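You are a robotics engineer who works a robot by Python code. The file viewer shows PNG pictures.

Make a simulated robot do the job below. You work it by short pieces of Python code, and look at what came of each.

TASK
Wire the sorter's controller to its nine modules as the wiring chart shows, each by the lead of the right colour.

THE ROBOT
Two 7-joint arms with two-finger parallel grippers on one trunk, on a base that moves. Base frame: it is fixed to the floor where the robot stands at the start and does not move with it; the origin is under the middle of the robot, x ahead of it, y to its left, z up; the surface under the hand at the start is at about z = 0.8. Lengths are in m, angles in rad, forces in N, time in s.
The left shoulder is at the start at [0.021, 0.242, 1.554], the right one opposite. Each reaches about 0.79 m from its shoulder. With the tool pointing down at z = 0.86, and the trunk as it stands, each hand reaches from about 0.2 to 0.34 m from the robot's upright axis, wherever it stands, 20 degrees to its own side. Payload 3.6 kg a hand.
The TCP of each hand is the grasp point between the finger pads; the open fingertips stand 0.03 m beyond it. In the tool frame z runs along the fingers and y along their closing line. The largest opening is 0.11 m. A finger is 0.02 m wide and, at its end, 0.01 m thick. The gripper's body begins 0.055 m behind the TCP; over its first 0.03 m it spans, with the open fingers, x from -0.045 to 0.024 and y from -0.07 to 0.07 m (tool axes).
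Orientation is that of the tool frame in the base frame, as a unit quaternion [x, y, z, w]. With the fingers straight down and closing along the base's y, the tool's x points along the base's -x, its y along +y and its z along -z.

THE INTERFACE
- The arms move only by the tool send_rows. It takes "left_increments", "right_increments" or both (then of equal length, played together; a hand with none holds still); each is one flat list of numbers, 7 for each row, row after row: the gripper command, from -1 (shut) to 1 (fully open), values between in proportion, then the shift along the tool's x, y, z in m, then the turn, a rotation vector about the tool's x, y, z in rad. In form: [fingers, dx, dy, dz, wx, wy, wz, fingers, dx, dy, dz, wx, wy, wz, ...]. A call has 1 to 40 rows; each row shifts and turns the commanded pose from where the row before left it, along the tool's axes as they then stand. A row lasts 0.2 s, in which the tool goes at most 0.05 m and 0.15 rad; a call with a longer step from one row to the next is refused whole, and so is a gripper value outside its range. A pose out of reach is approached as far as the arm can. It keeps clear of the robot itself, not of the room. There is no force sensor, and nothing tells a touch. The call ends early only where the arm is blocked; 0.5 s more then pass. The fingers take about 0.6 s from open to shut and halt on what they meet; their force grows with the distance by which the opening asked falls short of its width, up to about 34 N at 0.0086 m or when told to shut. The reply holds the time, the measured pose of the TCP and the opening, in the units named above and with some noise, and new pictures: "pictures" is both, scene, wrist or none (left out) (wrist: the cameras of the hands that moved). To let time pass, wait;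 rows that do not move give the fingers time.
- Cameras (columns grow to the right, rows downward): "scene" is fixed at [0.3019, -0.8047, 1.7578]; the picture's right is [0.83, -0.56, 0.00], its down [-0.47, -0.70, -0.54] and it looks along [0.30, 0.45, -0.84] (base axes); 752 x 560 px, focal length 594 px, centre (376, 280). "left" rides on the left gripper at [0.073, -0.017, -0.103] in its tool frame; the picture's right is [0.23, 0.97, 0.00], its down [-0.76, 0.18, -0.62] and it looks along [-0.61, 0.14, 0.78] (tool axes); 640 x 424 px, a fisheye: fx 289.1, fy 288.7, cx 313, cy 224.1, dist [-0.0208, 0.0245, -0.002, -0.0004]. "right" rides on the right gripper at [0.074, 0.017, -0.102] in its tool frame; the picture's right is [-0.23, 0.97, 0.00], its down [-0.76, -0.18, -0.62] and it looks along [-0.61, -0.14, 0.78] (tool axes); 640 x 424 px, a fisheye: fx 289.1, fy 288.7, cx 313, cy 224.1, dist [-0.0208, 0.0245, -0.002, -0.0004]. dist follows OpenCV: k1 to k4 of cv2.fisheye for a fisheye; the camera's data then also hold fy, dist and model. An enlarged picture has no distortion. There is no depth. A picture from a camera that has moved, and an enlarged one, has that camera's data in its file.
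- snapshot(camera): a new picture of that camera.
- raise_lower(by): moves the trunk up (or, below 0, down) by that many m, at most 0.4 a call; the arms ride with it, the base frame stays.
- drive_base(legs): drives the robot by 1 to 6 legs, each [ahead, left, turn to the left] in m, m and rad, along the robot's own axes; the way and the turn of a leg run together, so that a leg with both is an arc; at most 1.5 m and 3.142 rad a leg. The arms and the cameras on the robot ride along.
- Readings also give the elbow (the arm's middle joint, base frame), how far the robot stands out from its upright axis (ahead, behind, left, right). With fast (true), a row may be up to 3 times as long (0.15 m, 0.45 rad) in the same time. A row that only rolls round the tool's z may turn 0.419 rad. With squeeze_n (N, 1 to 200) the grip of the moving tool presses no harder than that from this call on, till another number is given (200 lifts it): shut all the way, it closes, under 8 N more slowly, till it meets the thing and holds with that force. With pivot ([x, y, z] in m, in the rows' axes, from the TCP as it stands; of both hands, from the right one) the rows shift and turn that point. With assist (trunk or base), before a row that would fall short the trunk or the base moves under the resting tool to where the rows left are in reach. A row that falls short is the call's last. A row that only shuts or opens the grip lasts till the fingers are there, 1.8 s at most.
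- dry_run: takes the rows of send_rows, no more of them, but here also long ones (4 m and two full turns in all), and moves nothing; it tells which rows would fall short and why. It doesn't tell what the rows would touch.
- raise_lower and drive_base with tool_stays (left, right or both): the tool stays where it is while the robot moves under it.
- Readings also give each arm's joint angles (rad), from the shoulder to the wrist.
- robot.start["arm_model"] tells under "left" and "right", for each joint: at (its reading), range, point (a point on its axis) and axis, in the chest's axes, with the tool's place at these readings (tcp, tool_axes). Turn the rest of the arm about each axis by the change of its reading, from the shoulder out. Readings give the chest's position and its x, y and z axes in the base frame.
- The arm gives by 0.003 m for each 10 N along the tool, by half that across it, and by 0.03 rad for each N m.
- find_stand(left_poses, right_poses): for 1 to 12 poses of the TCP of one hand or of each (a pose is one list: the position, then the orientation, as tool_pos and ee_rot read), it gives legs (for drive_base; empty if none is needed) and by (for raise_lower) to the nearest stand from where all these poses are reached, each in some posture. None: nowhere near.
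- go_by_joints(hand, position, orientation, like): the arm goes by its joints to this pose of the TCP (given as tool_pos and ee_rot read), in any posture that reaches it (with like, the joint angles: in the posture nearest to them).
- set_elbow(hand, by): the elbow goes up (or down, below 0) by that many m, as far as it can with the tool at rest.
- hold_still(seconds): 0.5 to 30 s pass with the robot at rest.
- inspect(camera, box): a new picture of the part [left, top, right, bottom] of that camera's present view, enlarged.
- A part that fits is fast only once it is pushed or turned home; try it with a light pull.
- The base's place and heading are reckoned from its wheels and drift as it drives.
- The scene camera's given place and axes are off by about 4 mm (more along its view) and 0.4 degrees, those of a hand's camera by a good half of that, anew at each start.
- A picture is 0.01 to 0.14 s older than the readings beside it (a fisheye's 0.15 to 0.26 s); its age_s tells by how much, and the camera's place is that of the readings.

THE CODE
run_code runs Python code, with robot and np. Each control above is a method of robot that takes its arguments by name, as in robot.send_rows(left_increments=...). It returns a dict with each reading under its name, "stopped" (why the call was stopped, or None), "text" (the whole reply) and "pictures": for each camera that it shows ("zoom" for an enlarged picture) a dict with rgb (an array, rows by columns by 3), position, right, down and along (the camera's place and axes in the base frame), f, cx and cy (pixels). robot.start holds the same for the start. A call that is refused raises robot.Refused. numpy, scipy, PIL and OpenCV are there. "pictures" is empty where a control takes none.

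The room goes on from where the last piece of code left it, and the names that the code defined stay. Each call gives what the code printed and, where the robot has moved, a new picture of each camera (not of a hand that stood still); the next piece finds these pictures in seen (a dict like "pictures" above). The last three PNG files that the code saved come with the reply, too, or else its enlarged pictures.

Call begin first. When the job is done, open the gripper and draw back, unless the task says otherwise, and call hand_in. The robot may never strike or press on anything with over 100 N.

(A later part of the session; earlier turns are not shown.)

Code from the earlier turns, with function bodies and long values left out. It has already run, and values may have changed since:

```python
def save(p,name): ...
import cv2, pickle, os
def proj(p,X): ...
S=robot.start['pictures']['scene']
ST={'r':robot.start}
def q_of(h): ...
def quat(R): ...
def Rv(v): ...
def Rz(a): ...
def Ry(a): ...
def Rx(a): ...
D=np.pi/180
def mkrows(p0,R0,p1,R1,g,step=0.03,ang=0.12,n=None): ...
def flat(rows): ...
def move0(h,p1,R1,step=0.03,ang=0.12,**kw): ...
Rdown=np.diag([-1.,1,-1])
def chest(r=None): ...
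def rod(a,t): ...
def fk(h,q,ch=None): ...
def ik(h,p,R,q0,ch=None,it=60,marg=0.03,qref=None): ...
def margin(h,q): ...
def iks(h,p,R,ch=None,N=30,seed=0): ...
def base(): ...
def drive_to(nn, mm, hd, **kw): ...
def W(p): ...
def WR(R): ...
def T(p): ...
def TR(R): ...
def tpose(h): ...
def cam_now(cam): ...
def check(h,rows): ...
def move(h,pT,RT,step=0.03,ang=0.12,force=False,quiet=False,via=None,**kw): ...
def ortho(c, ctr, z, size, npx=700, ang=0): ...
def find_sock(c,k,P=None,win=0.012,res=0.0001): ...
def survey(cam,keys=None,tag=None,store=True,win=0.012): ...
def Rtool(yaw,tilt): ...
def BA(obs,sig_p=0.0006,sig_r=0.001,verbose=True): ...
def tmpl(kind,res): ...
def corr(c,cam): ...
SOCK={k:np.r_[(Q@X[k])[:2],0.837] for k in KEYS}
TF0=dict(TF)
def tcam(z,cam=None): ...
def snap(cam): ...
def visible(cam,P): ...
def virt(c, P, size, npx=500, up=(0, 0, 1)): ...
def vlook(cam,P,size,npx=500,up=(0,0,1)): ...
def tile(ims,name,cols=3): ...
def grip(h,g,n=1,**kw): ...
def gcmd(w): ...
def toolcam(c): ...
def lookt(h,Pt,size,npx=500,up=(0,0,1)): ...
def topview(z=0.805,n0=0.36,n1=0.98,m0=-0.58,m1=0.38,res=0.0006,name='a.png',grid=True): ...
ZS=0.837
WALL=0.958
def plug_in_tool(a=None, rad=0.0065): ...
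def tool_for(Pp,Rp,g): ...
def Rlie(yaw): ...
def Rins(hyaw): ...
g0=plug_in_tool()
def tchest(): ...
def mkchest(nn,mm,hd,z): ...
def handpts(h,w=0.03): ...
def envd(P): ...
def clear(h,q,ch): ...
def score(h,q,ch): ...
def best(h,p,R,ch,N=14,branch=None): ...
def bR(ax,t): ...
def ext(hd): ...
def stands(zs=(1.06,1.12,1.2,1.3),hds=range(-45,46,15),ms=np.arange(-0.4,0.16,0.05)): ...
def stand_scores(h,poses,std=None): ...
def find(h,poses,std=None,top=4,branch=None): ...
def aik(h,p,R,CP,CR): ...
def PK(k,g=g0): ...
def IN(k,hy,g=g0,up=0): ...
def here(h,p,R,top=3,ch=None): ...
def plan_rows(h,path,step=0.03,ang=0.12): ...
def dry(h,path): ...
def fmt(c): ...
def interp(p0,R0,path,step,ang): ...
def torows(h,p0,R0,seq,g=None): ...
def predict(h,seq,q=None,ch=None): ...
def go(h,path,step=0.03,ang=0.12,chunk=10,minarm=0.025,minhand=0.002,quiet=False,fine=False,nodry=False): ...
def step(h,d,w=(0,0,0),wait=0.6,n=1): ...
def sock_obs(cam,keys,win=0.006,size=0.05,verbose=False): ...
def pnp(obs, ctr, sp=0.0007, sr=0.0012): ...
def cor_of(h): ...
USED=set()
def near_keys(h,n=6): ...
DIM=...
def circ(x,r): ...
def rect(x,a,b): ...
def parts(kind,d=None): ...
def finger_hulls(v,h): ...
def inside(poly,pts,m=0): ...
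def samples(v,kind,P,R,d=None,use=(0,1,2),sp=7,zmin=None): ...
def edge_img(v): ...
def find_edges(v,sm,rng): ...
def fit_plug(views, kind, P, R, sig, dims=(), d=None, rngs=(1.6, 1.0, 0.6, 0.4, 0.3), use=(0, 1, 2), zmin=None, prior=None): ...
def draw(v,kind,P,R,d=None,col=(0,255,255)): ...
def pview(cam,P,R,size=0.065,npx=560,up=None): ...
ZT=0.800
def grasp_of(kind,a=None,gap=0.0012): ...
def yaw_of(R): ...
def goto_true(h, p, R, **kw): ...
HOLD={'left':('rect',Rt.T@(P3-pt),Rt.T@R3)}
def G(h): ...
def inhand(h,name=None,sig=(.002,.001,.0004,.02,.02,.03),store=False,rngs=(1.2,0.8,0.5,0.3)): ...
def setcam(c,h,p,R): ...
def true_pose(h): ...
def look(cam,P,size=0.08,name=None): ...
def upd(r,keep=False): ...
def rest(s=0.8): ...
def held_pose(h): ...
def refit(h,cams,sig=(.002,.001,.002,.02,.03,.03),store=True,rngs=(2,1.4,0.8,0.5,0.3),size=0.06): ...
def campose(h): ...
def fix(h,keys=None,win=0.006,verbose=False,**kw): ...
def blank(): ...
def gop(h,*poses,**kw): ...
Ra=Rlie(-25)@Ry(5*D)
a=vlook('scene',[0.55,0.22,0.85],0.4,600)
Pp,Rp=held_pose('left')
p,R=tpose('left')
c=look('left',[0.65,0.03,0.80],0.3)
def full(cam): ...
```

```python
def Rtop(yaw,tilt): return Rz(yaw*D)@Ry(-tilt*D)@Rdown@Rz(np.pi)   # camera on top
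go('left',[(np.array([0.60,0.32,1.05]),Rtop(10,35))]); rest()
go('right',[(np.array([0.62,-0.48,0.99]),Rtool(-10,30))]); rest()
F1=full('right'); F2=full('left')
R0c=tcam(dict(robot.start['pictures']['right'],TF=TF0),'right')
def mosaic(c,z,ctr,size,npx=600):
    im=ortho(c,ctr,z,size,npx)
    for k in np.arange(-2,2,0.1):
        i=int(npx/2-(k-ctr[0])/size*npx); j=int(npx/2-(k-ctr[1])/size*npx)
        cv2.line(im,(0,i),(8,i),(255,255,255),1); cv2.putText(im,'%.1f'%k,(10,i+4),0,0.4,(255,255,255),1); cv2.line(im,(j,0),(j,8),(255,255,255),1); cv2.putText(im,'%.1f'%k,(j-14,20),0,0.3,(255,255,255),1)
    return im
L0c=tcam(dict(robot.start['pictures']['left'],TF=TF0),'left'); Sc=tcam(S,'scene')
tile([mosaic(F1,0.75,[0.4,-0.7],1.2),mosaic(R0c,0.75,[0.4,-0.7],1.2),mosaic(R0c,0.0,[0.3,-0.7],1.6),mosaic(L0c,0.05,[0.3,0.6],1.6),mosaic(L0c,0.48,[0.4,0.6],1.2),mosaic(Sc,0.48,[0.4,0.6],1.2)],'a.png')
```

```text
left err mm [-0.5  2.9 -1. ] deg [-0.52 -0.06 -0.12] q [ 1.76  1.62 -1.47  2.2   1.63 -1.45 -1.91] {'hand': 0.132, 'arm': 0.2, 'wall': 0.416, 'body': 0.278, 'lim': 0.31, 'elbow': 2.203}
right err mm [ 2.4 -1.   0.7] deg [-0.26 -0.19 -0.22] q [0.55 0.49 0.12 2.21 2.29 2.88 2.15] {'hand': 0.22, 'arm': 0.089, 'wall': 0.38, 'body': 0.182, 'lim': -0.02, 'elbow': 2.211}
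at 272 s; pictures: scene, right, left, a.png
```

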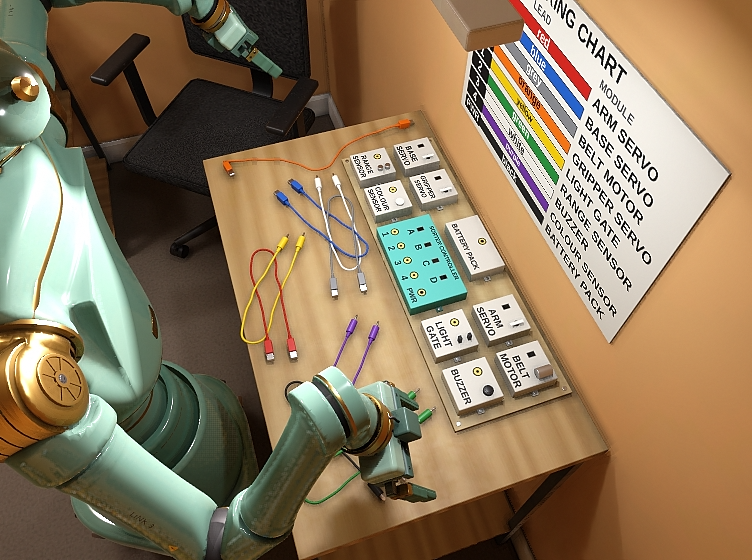

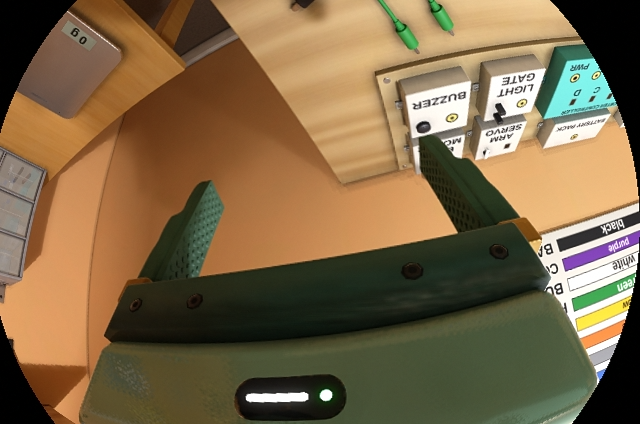

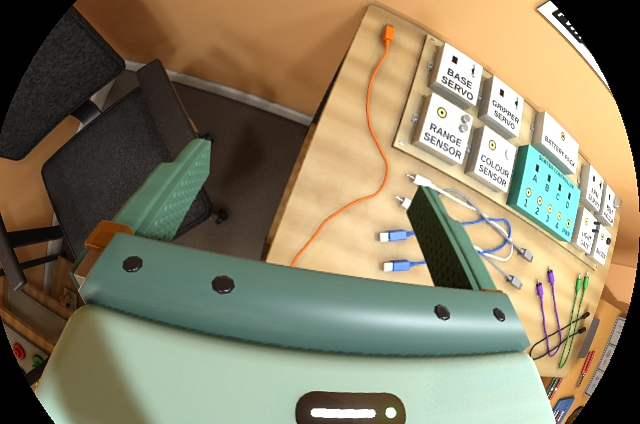

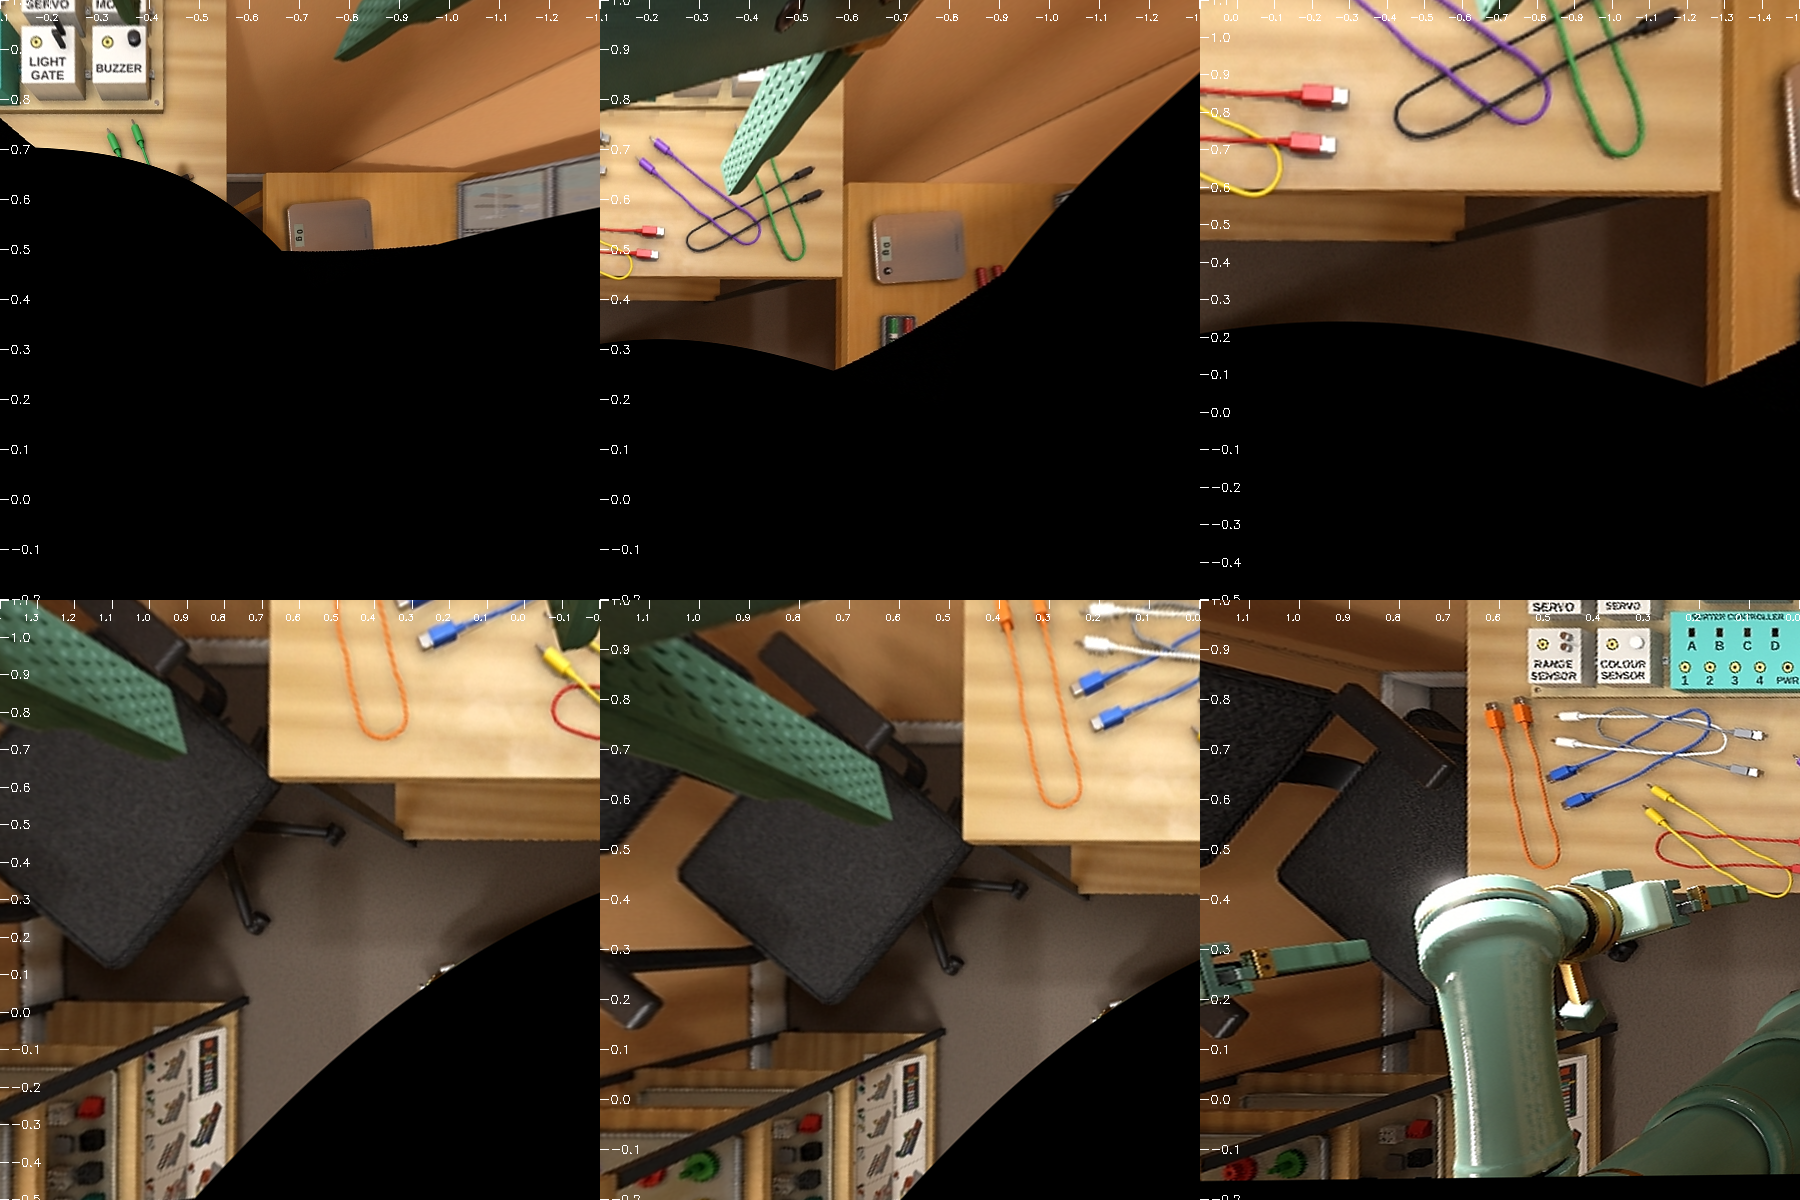

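```python
def envd(P):
    n_,m_,z=P[:,0],P[:,1],P[:,2]
    def boxd(lo,hi):
        q=np.maximum(np.maximum(np.array(lo)-P,P-np.array(hi)),0); d=np.linalg.norm(q,axis=1); return np.where(d>0,d,z-hi[2])
    left=np.minimum(boxd([0.3,0.8,0],[1,1.4,1.1]),boxd([-1.5,0.73,0],[0.1,1.4,2]))
    return np.array([boxd([0.437,-0.535,0],[0.96,0.325,ZT]),boxd([0.735,-0.405,0],[0.94,0.2,ZS+0.012]),WALL-n_,boxd([0.6,-0.48,1.5],[1,-0.33,1.6]),left,boxd([-0.8,-1.6,0],[0.72,-0.64,0.80])])
STD=stands(ms=np.arange(-0.32,0.121,0.04))
g0=grasp_of('rect')
def IN(k,hy,g=None,up=0): return tool_for(SOCK[k]+[0,0,up],Rins(hy),g or g0)
def table(h,poses,hds,top=1):
    L=STD[0]; s=stand_scores(h,poses).min(0)
    for hd in hds:
        o=[]
        for b in(0,1):
            i=np.where(L[:,2]==hd)[0]; i=i[s[i,b].argmax()]; o.append(('+-'[b],np.round(L[i],2).tolist(),round(float(s[i,b]),2)))
        print('  ',h,o)
for k in('belt','arm','grip','base','A','D'):
    print(k); table('left',[IN(k,-90),IN(k,-90,up=0.1)],(0,-15,-30,-45)); table('right',[IN(k,90),IN(k,90,up=0.1)],(0,15,30,45))
```

```text
belt
   left [('+', [0.21, -0.32, 0.0, 1.06], -9.0), ('-', [0.21, -0.32, 0.0, 1.06], -9.0)]
   left [('+', [0.16, -0.32, -15.0, 1.06], 0.75), ('-', [0.16, -0.32, -15.0, 1.06], 0.75)]
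   left [('+', [0.14, -0.32, -30.0, 1.06], 1.51), ('-', [0.14, -0.32, -30.0, 1.06], 1.51)]
   left [('+', [0.13, -0.28, -45.0, 1.06], 2.0), ('-', [0.13, -0.28, -45.0, 1.06], 2.0)]
   right [('+', [0.21, -0.24, 0.0, 1.06], 0.59), ('-', [0.21, -0.24, 0.0, 1.06], 0.59)]
   right [('+', [0.16, -0.28, 15.0, 1.06], 1.1), ('-', [0.16, -0.28, 15.0, 1.06], 1.1)]
   right [('+', [0.14, -0.32, 30.0, 1.06], 1.59), ('-', [0.14, -0.32, 30.0, 1.06], 1.59)]
   right [('+', [0.13, -0.32, 45.0, 1.06], 1.98), ('-', [0.13, -0.32, 45.0, 1.06], 1.98)]
arm
   left [('+', [0.21, -0.32, 0.0, 1.06], 0.49), ('-', [0.21, -0.32, 0.0, 1.06], 0.49)]
   left [('+', [0.16, -0.32, -15.0, 1.06], 1.09), ('-', [0.16, -0.32, -15.0, 1.06], 1.09)]
   left [('+', [0.14, -0.28, -30.0, 1.06], 1.59), ('-', [0.14, -0.28, -30.0, 1.06], 1.59)]
   left [('+', [0.13, -0.2, -45.0, 1.06], 2.05), ('-', [0.13, -0.2, -45.0, 1.06], 2.05)]
   right [('+', [0.21, -0.16, 0.0, 1.06], 0.57), ('-', [0.21, -0.16, 0.0, 1.06], 0.57)]
   right [('+', [0.16, -0.16, 15.0, 1.06], 1.09), ('-', [0.16, -0.16, 15.0, 1.06], 1.09)]
   right [('+', [0.14, -0.24, 30.0, 1.06], 1.59), ('-', [0.14, -0.24, 30.0, 1.06], 1.59)]
   right [('+', [0.13, -0.32, 45.0, 1.06], 2.02), ('-', [0.13, -0.32, 45.0, 1.06], 2.02)]
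grip
   left [('+', [0.21, -0.04, 0.0, 1.06], 0.59), ('-', [0.21, -0.04, 0.0, 1.06], 0.59)]
   left [('+', [0.16, -0.0, -15.0, 1.06], 1.1), ('-', [0.16, -0.0, -15.0, 1.06], 1.1)]
   left [('+', [0.14, 0.04, -30.0, 1.06], 1.59), ('-', [0.14, 0.04, -30.0, 1.06], 1.59)]
   left [('+', [0.13, 0.12, -45.0, 1.06], 2.0), ('-', [0.13, 0.12, -45.0, 1.06], 2.0)]
   right [('+', [0.21, 0.12, 0.0, 1.06], 0.37), ('-', [0.21, 0.12, 0.0, 1.06], 0.37)]
   right [('+', [0.16, 0.12, 15.0, 1.06], 1.07), ('-', [0.16, 0.12, 15.0, 1.06], 1.07)]
   right [('+', [0.14, 0.12, 30.0, 1.06], 1.59), ('-', [0.14, 0.12, 30.0, 1.06], 1.59)]
   right [('+', [0.13, -0.0, 45.0, 1.06], 1.99), ('-', [0.13, -0.0, 45.0, 1.06], 1.99)]
base
   left [('+', [0.21, 0.08, 0.0, 1.06], 0.57), ('-', [0.21, 0.08, 0.0, 1.06], 0.57)]
   left [('+', [0.16, 0.08, -15.0, 1.06], 1.09), ('-', [0.16, 0.08, -15.0, 1.06], 1.09)]
   left [('+', [0.14, 0.12, -30.0, 1.06], 1.58), ('-', [0.14, 0.12, -30.0, 1.06], 1.58)]
   left [('+', [0.13, 0.12, -45.0, 1.06], 1.9), ('-', [0.13, 0.12, -45.0, 1.06], 1.9)]
   right [('+', [0.21, -0.32, 0.0, 1.06], -9.0), ('-', [0.21, -0.32, 0.0, 1.06], -9.0)]
   right [('+', [0.16, 0.12, 15.0, 1.06], 0.56), ('-', [0.16, 0.12, 15.0, 1.06], 0.56)]
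   right [('+', [0.14, 0.12, 30.0, 1.06], 1.45), ('-', [0.14, 0.12, 30.0, 1.06], 1.45)]
   right [('+', [0.13, 0.12, 45.0, 1.06], 2.05), ('-', [0.13, 0.12, 45.0, 1.06], 2.05)]
A
   left [('+', [0.21, -0.28, 0.0, 1.06], 2.11), ('-', [0.21, -0.12, 0.0, 1.12], 2.06)]
   left [('+', [0.16, -0.24, -15.0, 1.12], 2.11), ('-', [0.16, -0.04, -15.0, 1.12], 2.11)]
   left [('+', [0.14, -0.0, -30.0, 1.12], 2.11), ('-', [0.14, -0.0, -30.0, 1.12], 2.11)]
   left [('+', [0.13, 0.12, -45.0, 1.2], 2.11), ('-', [0.13, -0.12, -45.0, 1.2], 2.11)]
   right [('+', [0.21, -0.04, 0.0, 1.06], 2.11), ('-', [0.21, 0.04, 0.0, 1.12], 2.06)]
   right [('+', [0.16, -0.12, 15.0, 1.06], 2.11), ('-', [0.16, -0.04, 15.0, 1.12], 2.11)]
   right [('+', [0.14, -0.2, 30.0, 1.06], 2.11), ('-', [0.14, -0.16, 30.0, 1.12], 2.11)]
   right [('+', [0.13, -0.24, 45.0, 1.12], 2.11), ('-', [0.13, -0.32, 45.0, 1.06], 2.11)]
D
   left [('+', [0.21, -0.32, 0.0, 1.06], 2.11), ('-', [0.21, -0.24, 0.0, 1.12], 2.06)]
   left [('+', [0.16, -0.32, -15.0, 1.12], 2.11), ('-', [0.16, -0.16, -15.0, 1.12], 2.11)]
   left [('+', [0.14, -0.12, -30.0, 1.12], 2.11), ('-', [0.14, -0.12, -30.0, 1.12], 2.11)]
   left [('+', [0.13, -0.0, -45.0, 1.2], 2.11), ('-', [0.13, -0.24, -45.0, 1.2], 2.11)]
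   right [('+', [0.21, -0.16, 0.0, 1.06], 2.11), ('-', [0.21, -0.08, 0.0, 1.12], 2.06)]
   right [('+', [0.16, -0.24, 15.0, 1.06], 2.11), ('-', [0.16, -0.16, 15.0, 1.12], 2.11)]
   right [('+', [0.14, -0.32, 30.0, 1.06], 2.11), ('-', [0.14, -0.28, 30.0, 1.12], 2.11)]
   right [('+', [0.13, -0.32, 45.0, 1.2], 2.11), ('-', [0.13, -0.32, 45.0, 1.2], 2.11)]
at 272 s; pictures: none, as the robot has not moved
```

```python
def qscore(h,q,ch):
    c=clear(h,q,ch); return min(c['arm']/0.06,c['body']/0.06,c['lim']/0.35,(q[3]-0.25)/0.45,max(abs(q[5]),0.25)/0.5,c['wall']/0.008,(1.75-q[1])/0.3)
def follow(h,q,seq,ch):
    s=9
    for p,R in seq:
        q,ok=ik(h,p,R,q,ch)
        if not ok: return -1,q
        s=min(s,qscore(h,q,ch))
    return s,q
def choose(h,path,ch=None,near=0.05,verbose=True):
    ch=ch or tchest(); p,R=path[0]; Q,sc,el=aik(h,np.array(p,float),R,ch[0][None],ch[1][None]); out=[]; seq=interp(np.array(p,float),R,path[1:],0.06,0.25) if len(path)>1 else [(np.array(p,float),R)]
    for i in np.where(sc[0]>0.3)[0]:
        s,q=follow(h,Q[0,i],seq,ch); s=min(s,sc[0,i]); out.append((min(s,1.5)-near*np.abs(Q[0,i]-q_of(h)).max(),s,Q[0,i],q))
    out.sort(key=lambda x:-x[0])
    if verbose:
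        for b in(1,-1):
            for o in [o for o in out if o[2][5]*b>0][:1]: print('  choose',round(o[1],2),np.round(o[2],2),np.round(o[3],2))
    return out[0][2] if out else None
def goj(h,q,minc=0.04):
    ch=tchest(); q0=q_of(h); m=None
    for t in np.linspace(0,1,30):
        c=clear(h,q0+(q-q0)*t,ch); tp,Rt=fk(h,q0+(q-q0)*t,ch)[:2]; c['tip']=envd((tp+0.03*Rt[:,2])[None]).min()-0.04; m=c if m is None else {k:min(m[k],c[k]) for k in c}
    if min(m['hand'],m['arm'],m['wall'],m['tip'])<minc: raise RuntimeError('joint path clearance %s'%fmt(m))
    p,R=fk(h,q,ch)[:2]; r=upd(robot.go_by_joints(hand=h,position=W(p).tolist(),orientation=quat(WR(R)),like=[float(x) for x in q]))
    if r['stopped']: raise RuntimeError(r['stopped'])
    print(h,'by joints',np.round(q_of(h),2),'off',round(float(np.abs(q_of(h)-q).max()),2),fmt(m))
def up(pr,d): return (pr[0]+np.array([0,0,d]),pr[1])
Pg=np.array([0.671,-0.106,0.8075]); Rg=Rlie(-99)
pk=tool_for(Pg,Rg,g0)
path=[up(pk,0.18),pk,up(pk,0.1),tool_for(np.array([0.70,0.14,1.02]),Rlie(-60),g0),tool_for(np.array([0.70,0.25,1.15]),Rlie(-30),g0),tool_for(np.array([0.66,0.15,1.33]),Rlie(-30),g0)]
q=choose('left',path); print(q_of('left'))
print(predict('left',interp(*tpose('left'),path,0.04,0.15)))
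```

```text
choose 0.72 [ 1.72  0.61 -1.72  1.49 -0.94  1.05 -1.53] [ 2.57  1.15 -1.6   1.82 -1.7   1.48 -0.15]
  choose -1 [ 1.62  0.61 -1.56  1.49  2.64 -1.12  2.28] [ 2.94  1.44 -2.54  1.81  2.36 -0.96  2.97]
[ 1.756  1.618 -1.473  2.203  1.632 -1.456 -1.906]
(False, array([ 1.6809,  0.7447, -0.2844,  1.8214,  2.3521, -2.4931, -1.8437]), {'hand': 0.057, 'arm': 0.058, 'wall': 0.207, 'body': 0.075, 'lim': 0.03, 'elbow': 1.486})
at 272 s; pictures: none, as the robot has not moved
```

```python
grip('left',gcmd(0.034),2)
goj('left',q); rest()
```

```text
left by joints [ 1.7   0.61 -1.69  1.48 -0.97  1.06 -1.52] off 0.03 {'hand': 0.157, 'arm': 0.219, 'wall': 0.207, 'body': 0.223, 'lim': 0.309, 'elbow': 1.486, 'tip': 0.11}
at 277 s; pictures: scene, left
```

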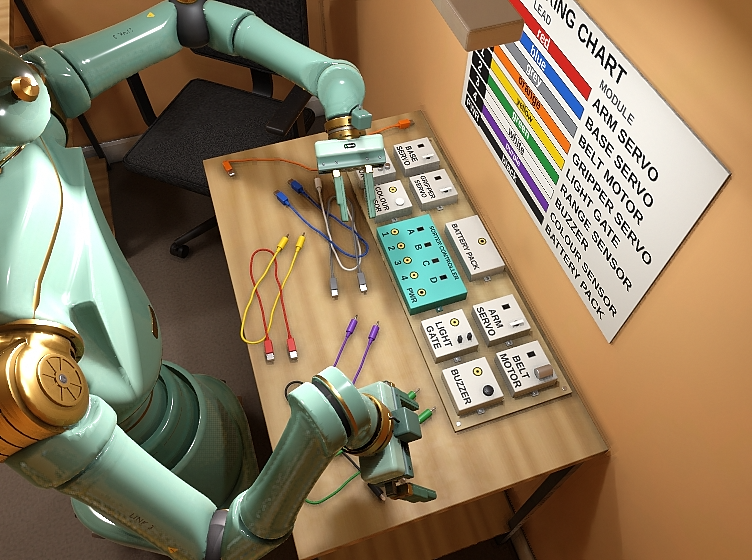

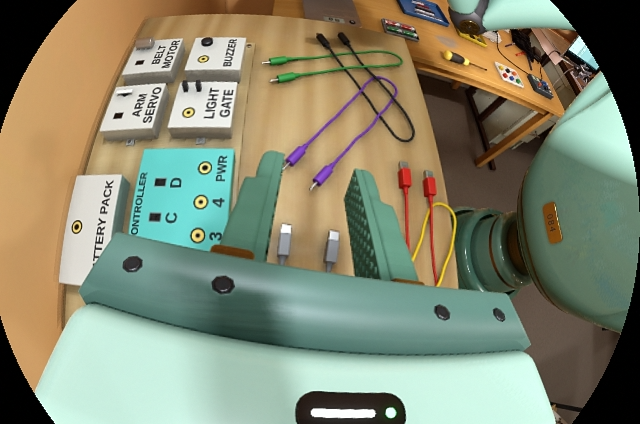

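```python
def boxd(P,lo,hi):
    q=np.maximum(np.maximum(np.array(lo)-P,P-np.array(hi)),0); d=np.linalg.norm(q,axis=1); return np.where(d>0,d,P[:,2]-hi[2])
def board_d(P):
    d=[boxd(P,[0.727,-0.435,0],[0.946,0.225,0.807]),boxd(P,[0.733,-0.413,0],[0.936,0.197,ZS])]
    for k in('belt','arm','grip','base','buz','light','rng','col'):
        s=SOCK[k]; d.append(boxd(P,[s[0]-0.016,s[1]-0.05,0],[s[0]+0.018,s[1]-0.024,ZS+0.018]))
    for k in USED:
        s=SOCK[k]; d.append(boxd(P,[s[0]-0.008,s[1]-0.008,0],[s[0]+0.008,s[1]+0.008,ZS+0.037]))
    return np.min(d,0)
def envd(P):
    left=np.minimum(boxd(P,[0.3,0.8,0],[1,1.4,1.1]),boxd(P,[-1.5,0.73,0],[0.1,1.4,2]))
    bd=board_d(P) if len(P)<200 else boxd(P,[0.733,-0.413,0],[0.936,0.197,ZS+0.02])
    return np.array([boxd(P,[0.437,-0.535,0],[0.96,0.325,ZT]),bd,WALL-P[:,0],boxd(P,[0.6,-0.48,1.5],[1,-0.33,1.6]),left,boxd(P,[-0.8,-1.6,0],[0.72,-0.64,0.80])])
def setw(h,w):
    grip(h,gcmd(w),1)
    for i in range(3):
        if abs(ST['r'][h+'_width']-w)<0.002: break
        grip(h,gcmd(w),2)
    return ST['r'][h+'_width']
def plug_view_fit(h,kind,P,R,sig=(.004,.004,.0006,.03,.02,.12),rngs=(3,2,1.4,0.8,0.5,0.3),extra=(),lw=0.5):
    vs=[pview(c,P,R) for c in (h,)+tuple(extra)]
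    for v in vs: v['lw']=lw
    P2,R2,_,e=fit_plug(vs,kind,P,R,sig,rngs=rngs); print('plug',P2,'yaw %.1f'%yaw_of(R2),'pitch %.1f'%(np.arcsin(R2[2,0])/D),'roll %.1f'%(np.arcsin(R2[2,1])/D),'res %.3f'%e)
    return P2,R2,[draw(v,kind,P2,R2) for v in vs]
print(setw('left',0.034))
go('left',up(pk,0.04)); rest(); fix('left')
Pg,Rg,ims=plug_view_fit('left','rect',Pg,Rg); tile(ims,'a.png')
```

```text
0.0343
left err mm [ 0.1 -1.5  0. ] deg [ 0.13 -0.13 -0.04] q [ 1.41  0.52 -1.69  1.28 -0.99  0.99 -1.76] {'hand': 0.036, 'arm': 0.092, 'wall': 0.208, 'body': 0.21, 'lim': 0.88, 'elbow': 1.281}
fix left ['3', '4', 'B', 'C', 'PWR'] [ 1.4  0.3  0.4 -0.9  1.4  0.2] res 0.08
plug [ 0.6717 -0.108   0.8074] yaw -97.1 pitch -0.1 roll -0.2 res 0.018
at 280 s; pictures: scene, left, a.png
```

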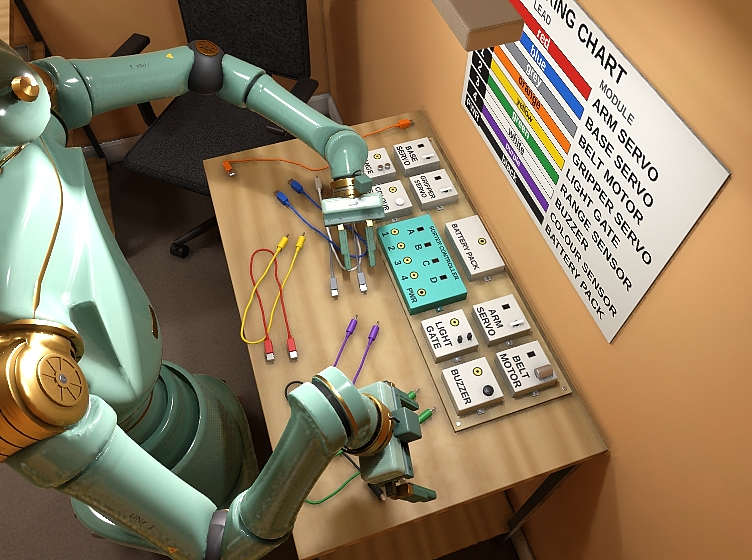

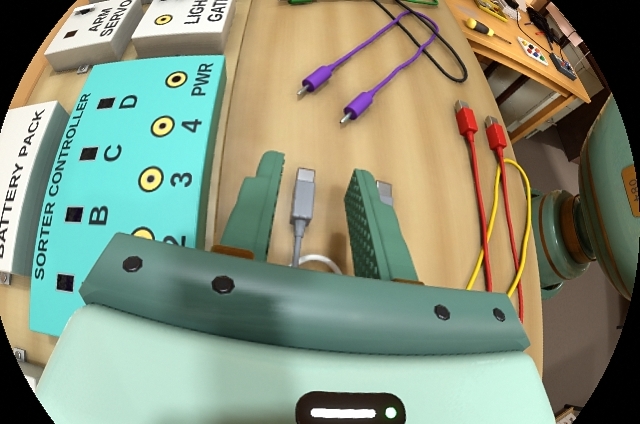

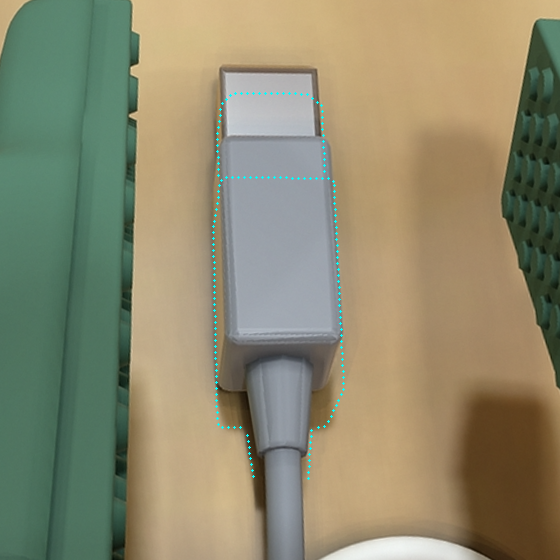

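```python
def coarse(v,kind,P,R,ra=0.008,rl=0.006,yaws=(-8,-4,0,4,8)):
    E=cv2.GaussianBlur(edge_img(v),(0,0),1.5); gx=cv2.Sobel(E,cv2.CV_32F,1,0)/8; gy=cv2.Sobel(E,cv2.CV_32F,0,1)/8; best=(-1,)
    A,B=np.meshgrid(np.arange(-ra,ra+1e-6,0.0004),np.arange(-rl,rl+1e-6,0.0004)); A=A.ravel(); B=B.ravel(); H_,W_=E.shape[:2]
    lat=np.cross([0,0,1.],R[:,0]); lat/=np.linalg.norm(lat)
    for y in yaws:
        Rc=Rz(y*D)@R; Pc=P-0.012*R[:,0]+0.012*Rc[:,0]; sm=samples(v,kind,Pc,Rc,sp=5); u=np.array([s[4] for s in sm]); nr=np.array([s[5] for s in sm])
        ax=proj(v,Pc+0.01*Rc[:,0])-proj(v,Pc); ax/=np.linalg.norm(ax); w=1+1.5*abs(nr@ax)
        sh=proj(v,Pc+A[:,None]*R[:,0]+B[:,None]*lat)-proj(v,Pc); xy=(u[None]+sh[:,None]).astype(int); x=np.clip(xy[...,0],0,W_-1); yy=np.clip(xy[...,1],0,H_-1)
        g=np.linalg.norm(gx[yy,x]*nr[:,:1]+gy[yy,x]*nr[:,1:],axis=2); s=(np.minimum(g,0.06)*w).sum(1)/w.sum(); i=s.argmax()
        if s[i]>best[0]: best=(s[i],Pc+A[i]*R[:,0]+B[i]*lat,Rc)
    return best[1],best[2]
def plug_view_fit(h,kind,P,R,sig=(.004,.004,.0006,.03,.02,.12),rngs=(1.2,0.8,0.5,0.3),extra=(),lw=0.5,co=True,**kw):
    vs=[pview(c,P,R,size=0.07) for c in (h,)+tuple(extra)]
    for v in vs: v['lw']=lw
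    if co: P,R=coarse(vs[0],kind,P,R,**kw)
    P2,R2,_,e=fit_plug(vs,kind,P,R,sig,rngs=rngs); print('plug',P2,'yaw %.1f'%yaw_of(R2),'pitch %.1f'%(np.arcsin(R2[2,0])/D),'roll %.1f'%(np.arcsin(R2[2,1])/D),'res %.3f'%e)
    return P2,R2,[draw(v,kind,P2,R2) for v in vs]
Pg,Rg,ims=plug_view_fit('left','rect',Pg,Rg); tile(ims,'a.png')
pk=tool_for(Pg,Rlie(yaw_of(Rg)),g0); H=handpts('left'); print((envd(pk[0]+H[:,:3]@pk[1].T)-H[:,3]).min(1))
```

```text
plug [ 0.6712 -0.1109  0.8071] yaw -96.8 pitch -0.1 roll -1.4 res 0.020
[0.0226 0.0035 0.2146 0.5956 0.6738 0.5927]
at 280 s; pictures: a.png
```

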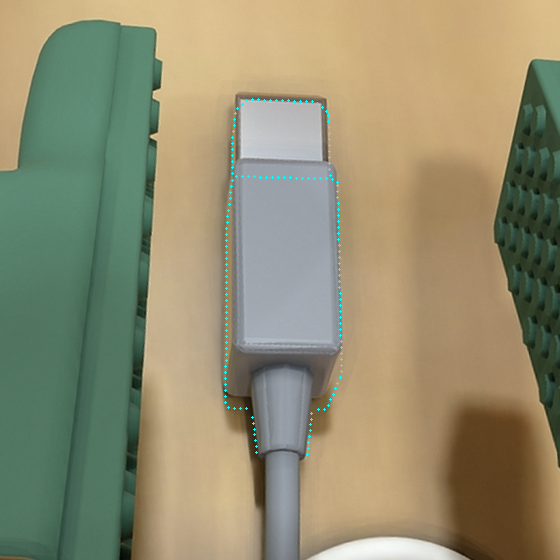

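```python
DIM['rect'].update(l=0.0122,c=0.001)
v=pview('left',Pg,Rg,size=0.07); ims=[]
for lw in(1.0,2.0,3.0):
    v.pop('lab',None); v['lw']=lw
    P,R=coarse(v,'rect',Pg,Rg); P2,R2,_,e=fit_plug([v],'rect',P,R,(.004,.004,.0006,.03,.02,.12),rngs=(1.0,0.6,0.4,0.3)); print(lw,P,P2,yaw_of(R2),e); ims.append(draw(v,'rect',P2,R2))
tile(ims,'a.png')
```

```text
1.0 [ 0.6714 -0.1126  0.8071] [ 0.6712 -0.1132  0.8071] -96.64456830755495 0.02871107035257309
2.0 [ 0.6714 -0.1126  0.8071] [ 0.6713 -0.1131  0.8072] -96.6132448032875 0.03945090476705394
3.0 [ 0.6718 -0.1126  0.8071] [ 0.6713 -0.1132  0.8072] -96.45306973174164 0.03576777254684582
at 280 s; pictures: a.png
```

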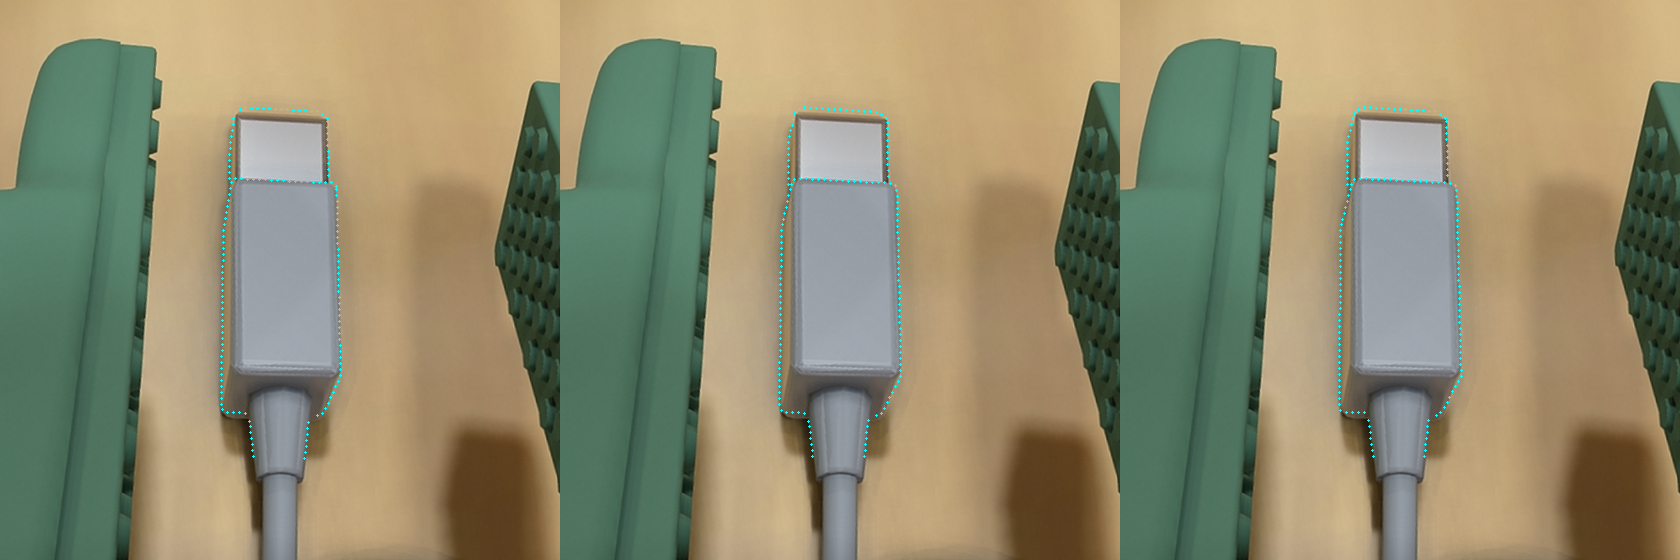

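```python
DIM['rect'].update(l=0.0128,c=0.0016)
def upright(kind,R):
    # frame of a lying plug with z up ; for a flat plug on its side the grasp goes across its height
    return Rlie(yaw_of(R))
def grab(h,kind,P,R,a=35,lw=1.0,gap=0.0012,close=True,side=False,keys=None):
    rad=(DIM[kind]['W'] if side else DIM[kind]['H'])/2; g=grasp_of(kind,a*D,gap+DIM[kind]['H']/2-rad)
    def tgt(P,R): return tool_for(np.r_[P[:2],ZT+rad],Rlie(yaw_of(R)),g)
    goto_true(h,*up(tgt(P,R),0.010),step=0.015,quiet=True); rest(); fix(h,keys)
    P,R,im=plug_view_fit(h,kind,P,R,sig=(.002,.002,.0005,.02,.015,.04) if not side else (.002,.0005,.002,.02,.04,.015),co=False,lw=lw)
    goto_true(h,*tgt(P,R),step=0.006,minhand=0.0015); rest(0.6); fix(h,keys); e=tgt(P,R)[0]-true_pose(h)[0]; print('off target mm',np.round(e*1000,1))
    if np.linalg.norm(e)>0.002 or e[2]<-0.0012:
        step(h,e); fix(h,keys); print('off target mm',np.round((tgt(P,R)[0]-true_pose(h)[0])*1000,1))
    if not close: return im
    grip(h,gcmd(0.02),1); grip(h,-1,1); rest(0.6); fix(h,keys)
    P,R,im2=plug_view_fit(h,kind,P,R,sig=(.001,.002,.0003,.02,.01,.03) if not side else (.001,.0003,.002,.02,.03,.01),co=False,lw=lw)
    pt,Rt=true_pose(h); HOLD[h]=(kind,Rt.T@(P-pt),Rt.T@R); print('width',ST['r'][h+'_width'],'in tool',HOLD[h][1],'nominal',g[0],'axis',HOLD[h][2][:,0],'nominal',g[1][:,0])
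    return im+im2
Pg,Rg=P2,R2
tile(grab('left','rect',Pg,Rg,a=38),'a.png')
```

```text
fix left ['3', '4', 'PWR'] [ 1.4 -0.4 -0.5  0.1  0.1  0.6] res 0.02
plug [ 0.6713 -0.1123  0.807 ] yaw -96.8 pitch -1.8 roll 0.2 res 0.022
left err mm [ 0.  -0.2  0.3] deg [ 0.08 -0.18  0.2 ] q [ 1.36  0.48 -1.71  1.24 -1.02  0.9  -1.7 ] {'hand': 0.008, 'arm': 0.065, 'wall': 0.216, 'body': 0.203, 'lim': 0.854, 'elbow': 1.243}
fix left ['2', '3', '4', 'PWR'] [ 1.9  0.2  0.5 -0.1 -0.1  0.5] res 0.02
off target mm [ 0.2  0.6 -1. ]
fix left ['2', '3', '4', 'PWR'] [ 1.9  0.2  0.5 -0.  -0.1  0.5] res 0.02
plug [ 0.6708 -0.1129  0.807 ] yaw -96.9 pitch -2.0 roll -0.2 res 0.056
width 0.0119 in tool [0.0034 0.0005 0.0391] nominal [0.0041 0.     0.0378] axis [0.5876 0.0058 0.8091] nominal [0.6157 0.     0.788 ]
at 285 s; pictures: scene, left, a.png
```

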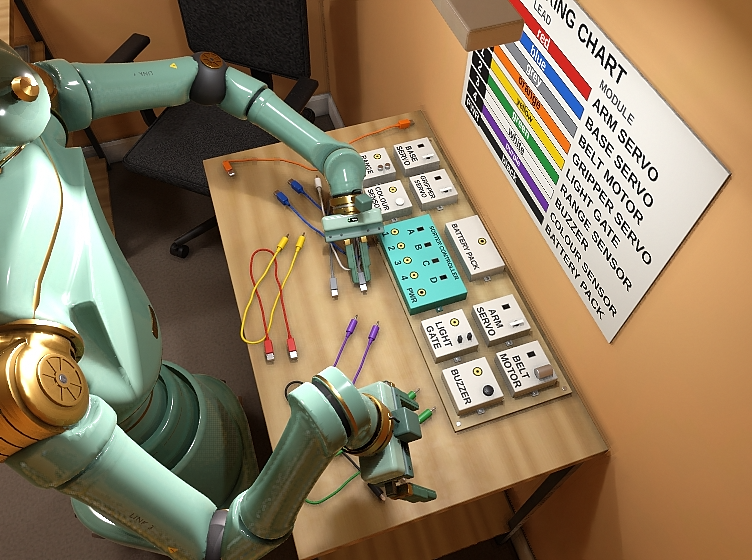

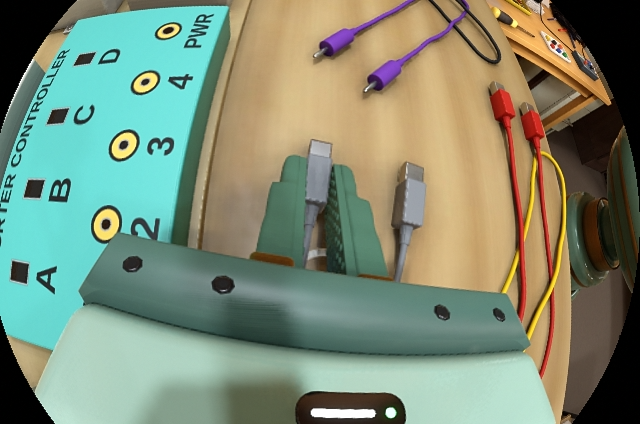

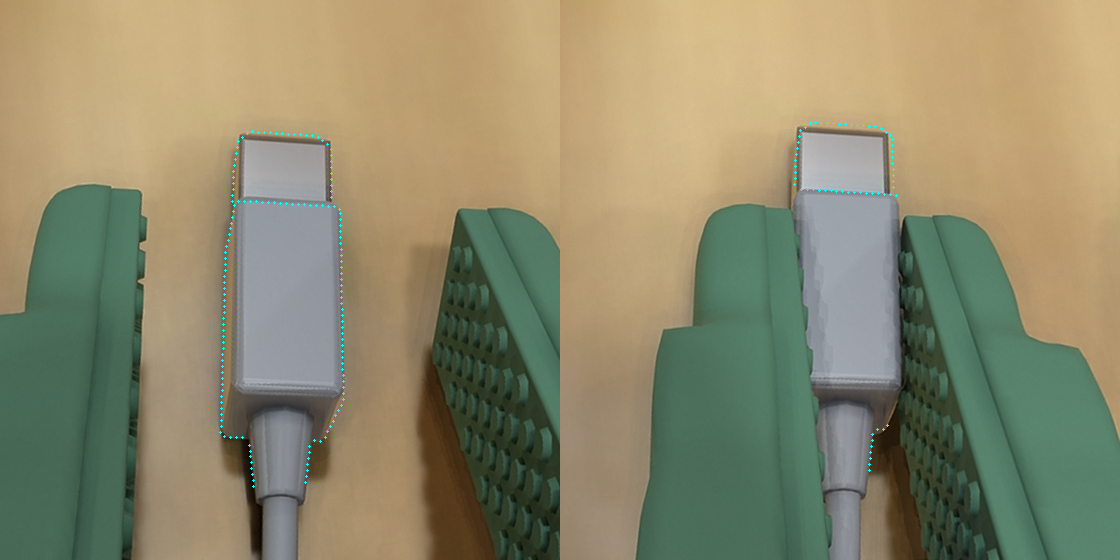

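```python
pt,Rt=true_pose('left'); HOLD['left']=('rect',Rt.T@(np.array([0.6708,-0.1125,0.8073])-pt),Rt.T@Rlie(-96.9)); print(HOLD['left'][1])
gop('left',([0.671,-0.11,0.83],Rlie(-97)),([0.675,-0.09,0.90],Rlie(-97)),([0.69,-0.03,0.96],Rlie(-90)),([0.71,0.08,1.02],Rlie(-70)),step=0.012,chunk=20); rest()
tile([vlook('scene',[0.66,0.06,0.85],0.42,900)],'a.png')
```

```text
[0.0034 0.0006 0.0387]
left err mm [-0.5 -0.1 -0.2] deg [-0.1   0.16 -0.2 ] q [ 1.83  1.09 -1.74  1.69 -1.1   0.94 -1.18] {'hand': 0.208, 'arm': 0.286, 'wall': 0.26, 'body': 0.265, 'lim': 0.82, 'elbow': 1.693}
at 292 s; pictures: scene, left, a.png
```

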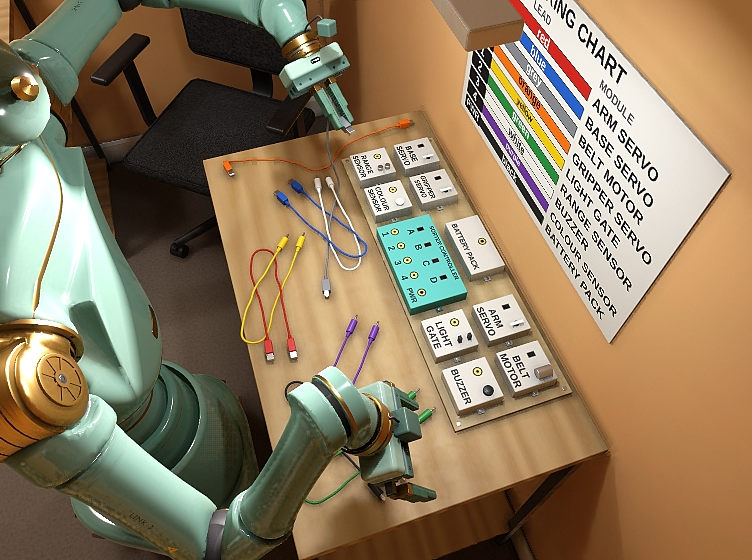

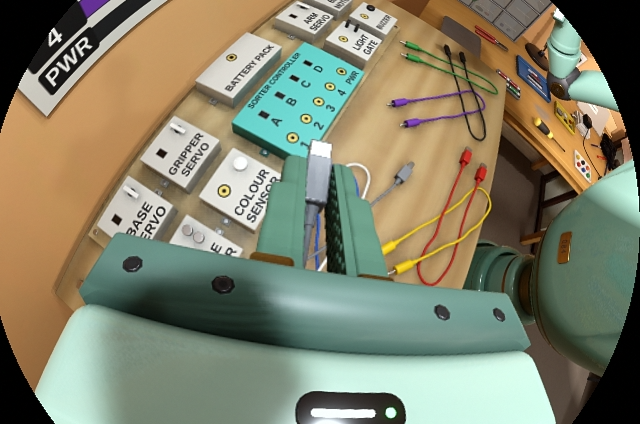

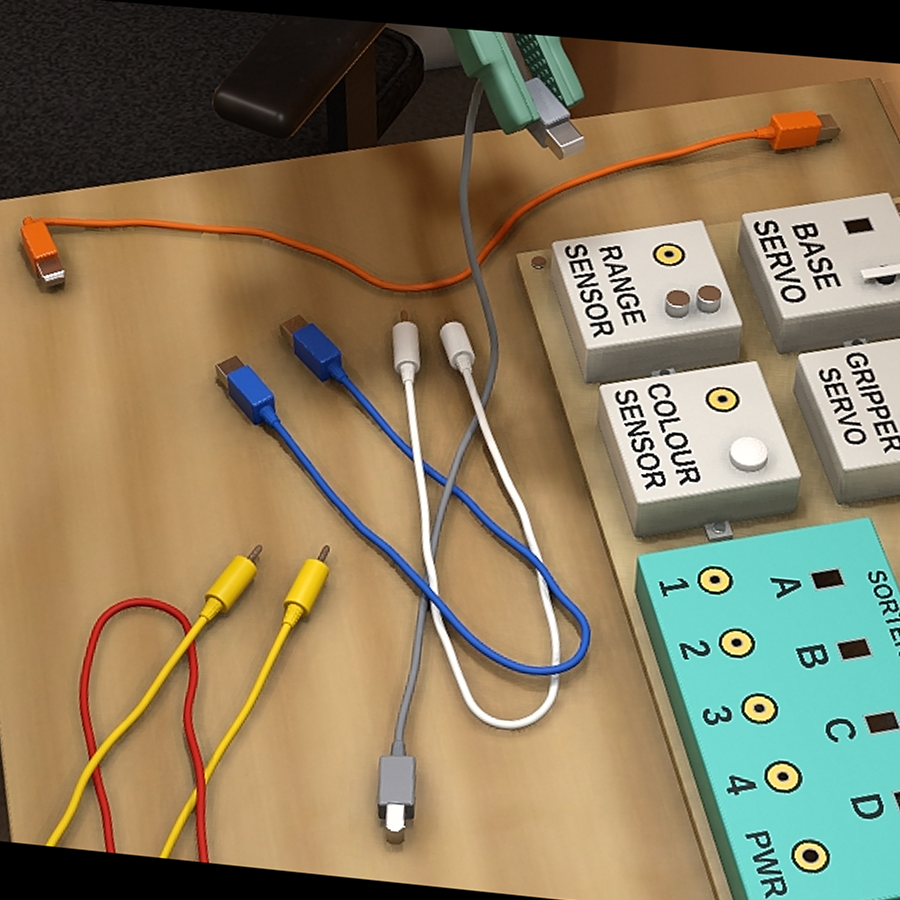

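```python
gop('left',([0.70,0.18,1.05],Rlie(-50)),step=0.01,chunk=20); rest(); a=vlook('scene',[0.66,0.06,0.85],0.4,700)
gop('left',([0.69,0.22,1.13],Rlie(-40)),step=0.008,chunk=20); rest(); b=vlook('scene',[0.66,0.06,0.85],0.4,700)
tile([a,b],'a.png')
```

```text
left err mm [-0.9 -1.2 -0.3] deg [-0.18  0.13  0.  ] q [ 1.94  1.37 -1.75  1.86 -1.32  0.89 -0.8 ] {'hand': 0.256, 'arm': 0.308, 'wall': 0.327, 'body': 0.276, 'lim': 0.654, 'elbow': 1.859}
left err mm [2.  0.9 0.8] deg [0.14 0.03 0.04] q [ 2.09  1.44 -1.64  1.88 -1.51  1.11 -0.59] {'hand': 0.278, 'arm': 0.29, 'wall': 0.357, 'body': 0.278, 'lim': 0.635, 'elbow': 1.878}
at 300 s; pictures: scene, left, a.png
```

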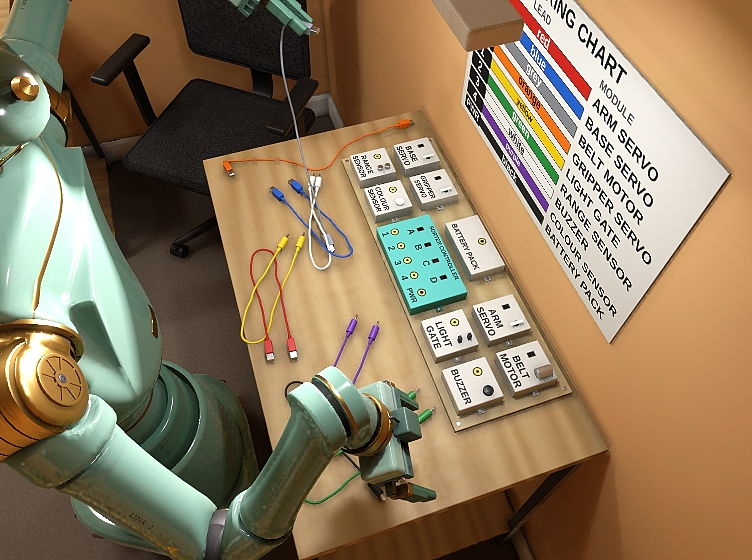

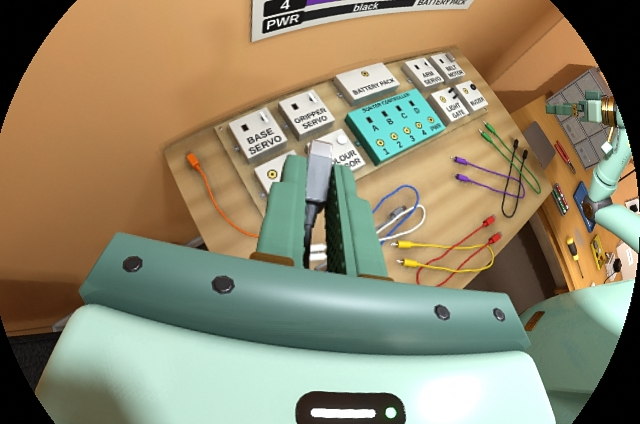

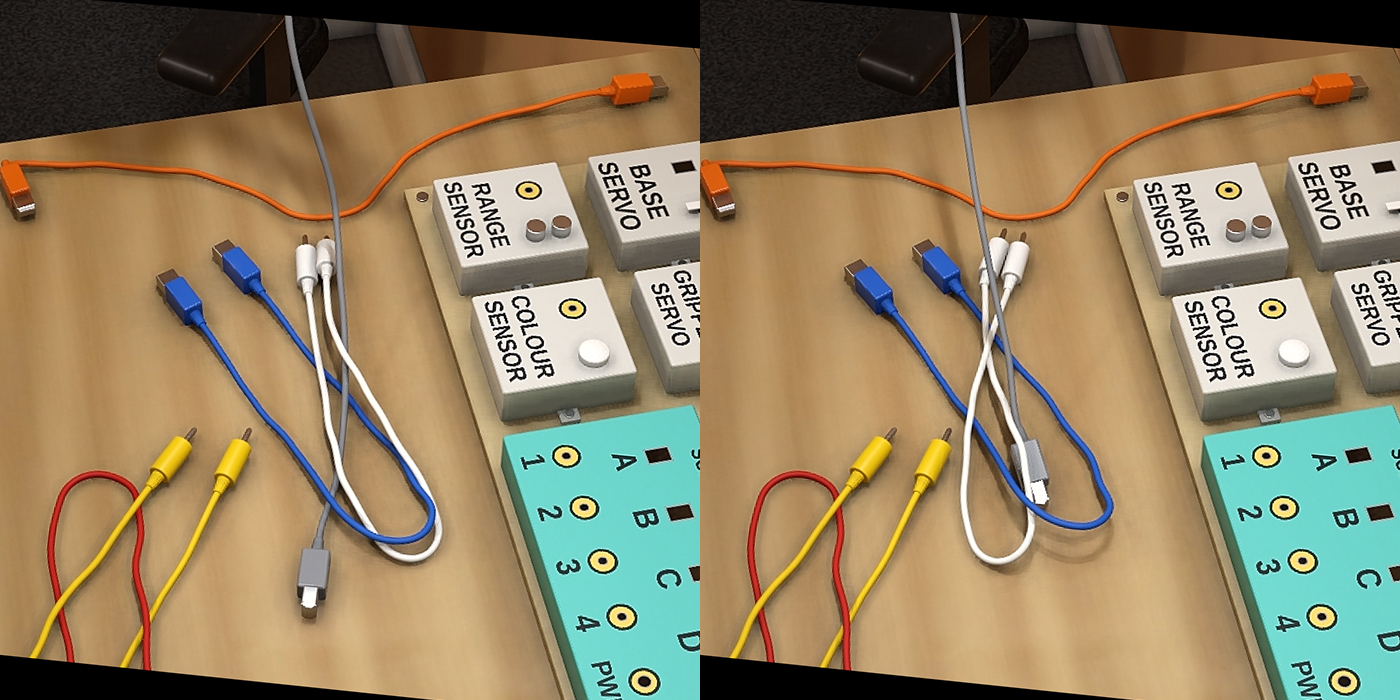

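```python
gop('left',([0.70,0.16,1.22],Rlie(-40)),([0.70,0.08,1.28],Rlie(-40)),step=0.008,chunk=20); rest(); a=vlook('scene',[0.66,0.06,0.85],0.4,700)
gop('left',([0.69,0.04,1.37],Rlie(-40)),step=0.008,chunk=20); rest(1.5); b=vlook('scene',[0.66,0.06,0.85],0.4,700)
tile([a,b],'a.png')
```

```text
left err mm [-1.6  0.1  0.4] deg [ 0.18  0.02 -0.06] q [ 2.42  1.01 -1.64  1.78 -1.59  1.29 -0.18] {'hand': 0.271, 'arm': 0.384, 'wall': 0.349, 'body': 0.261, 'lim': 0.543, 'elbow': 1.782}
left err mm [ 1.1  0.3 -0.8] deg [-1.75 -0.92 -0.28] q [ 2.53  0.82 -1.57  1.57 -1.56  1.42 -0.19] {'hand': 0.28, 'arm': 0.412, 'wall': 0.36, 'body': 0.247, 'lim': 0.44, 'elbow': 1.569}
at 312 s; pictures: scene, left, a.png
```

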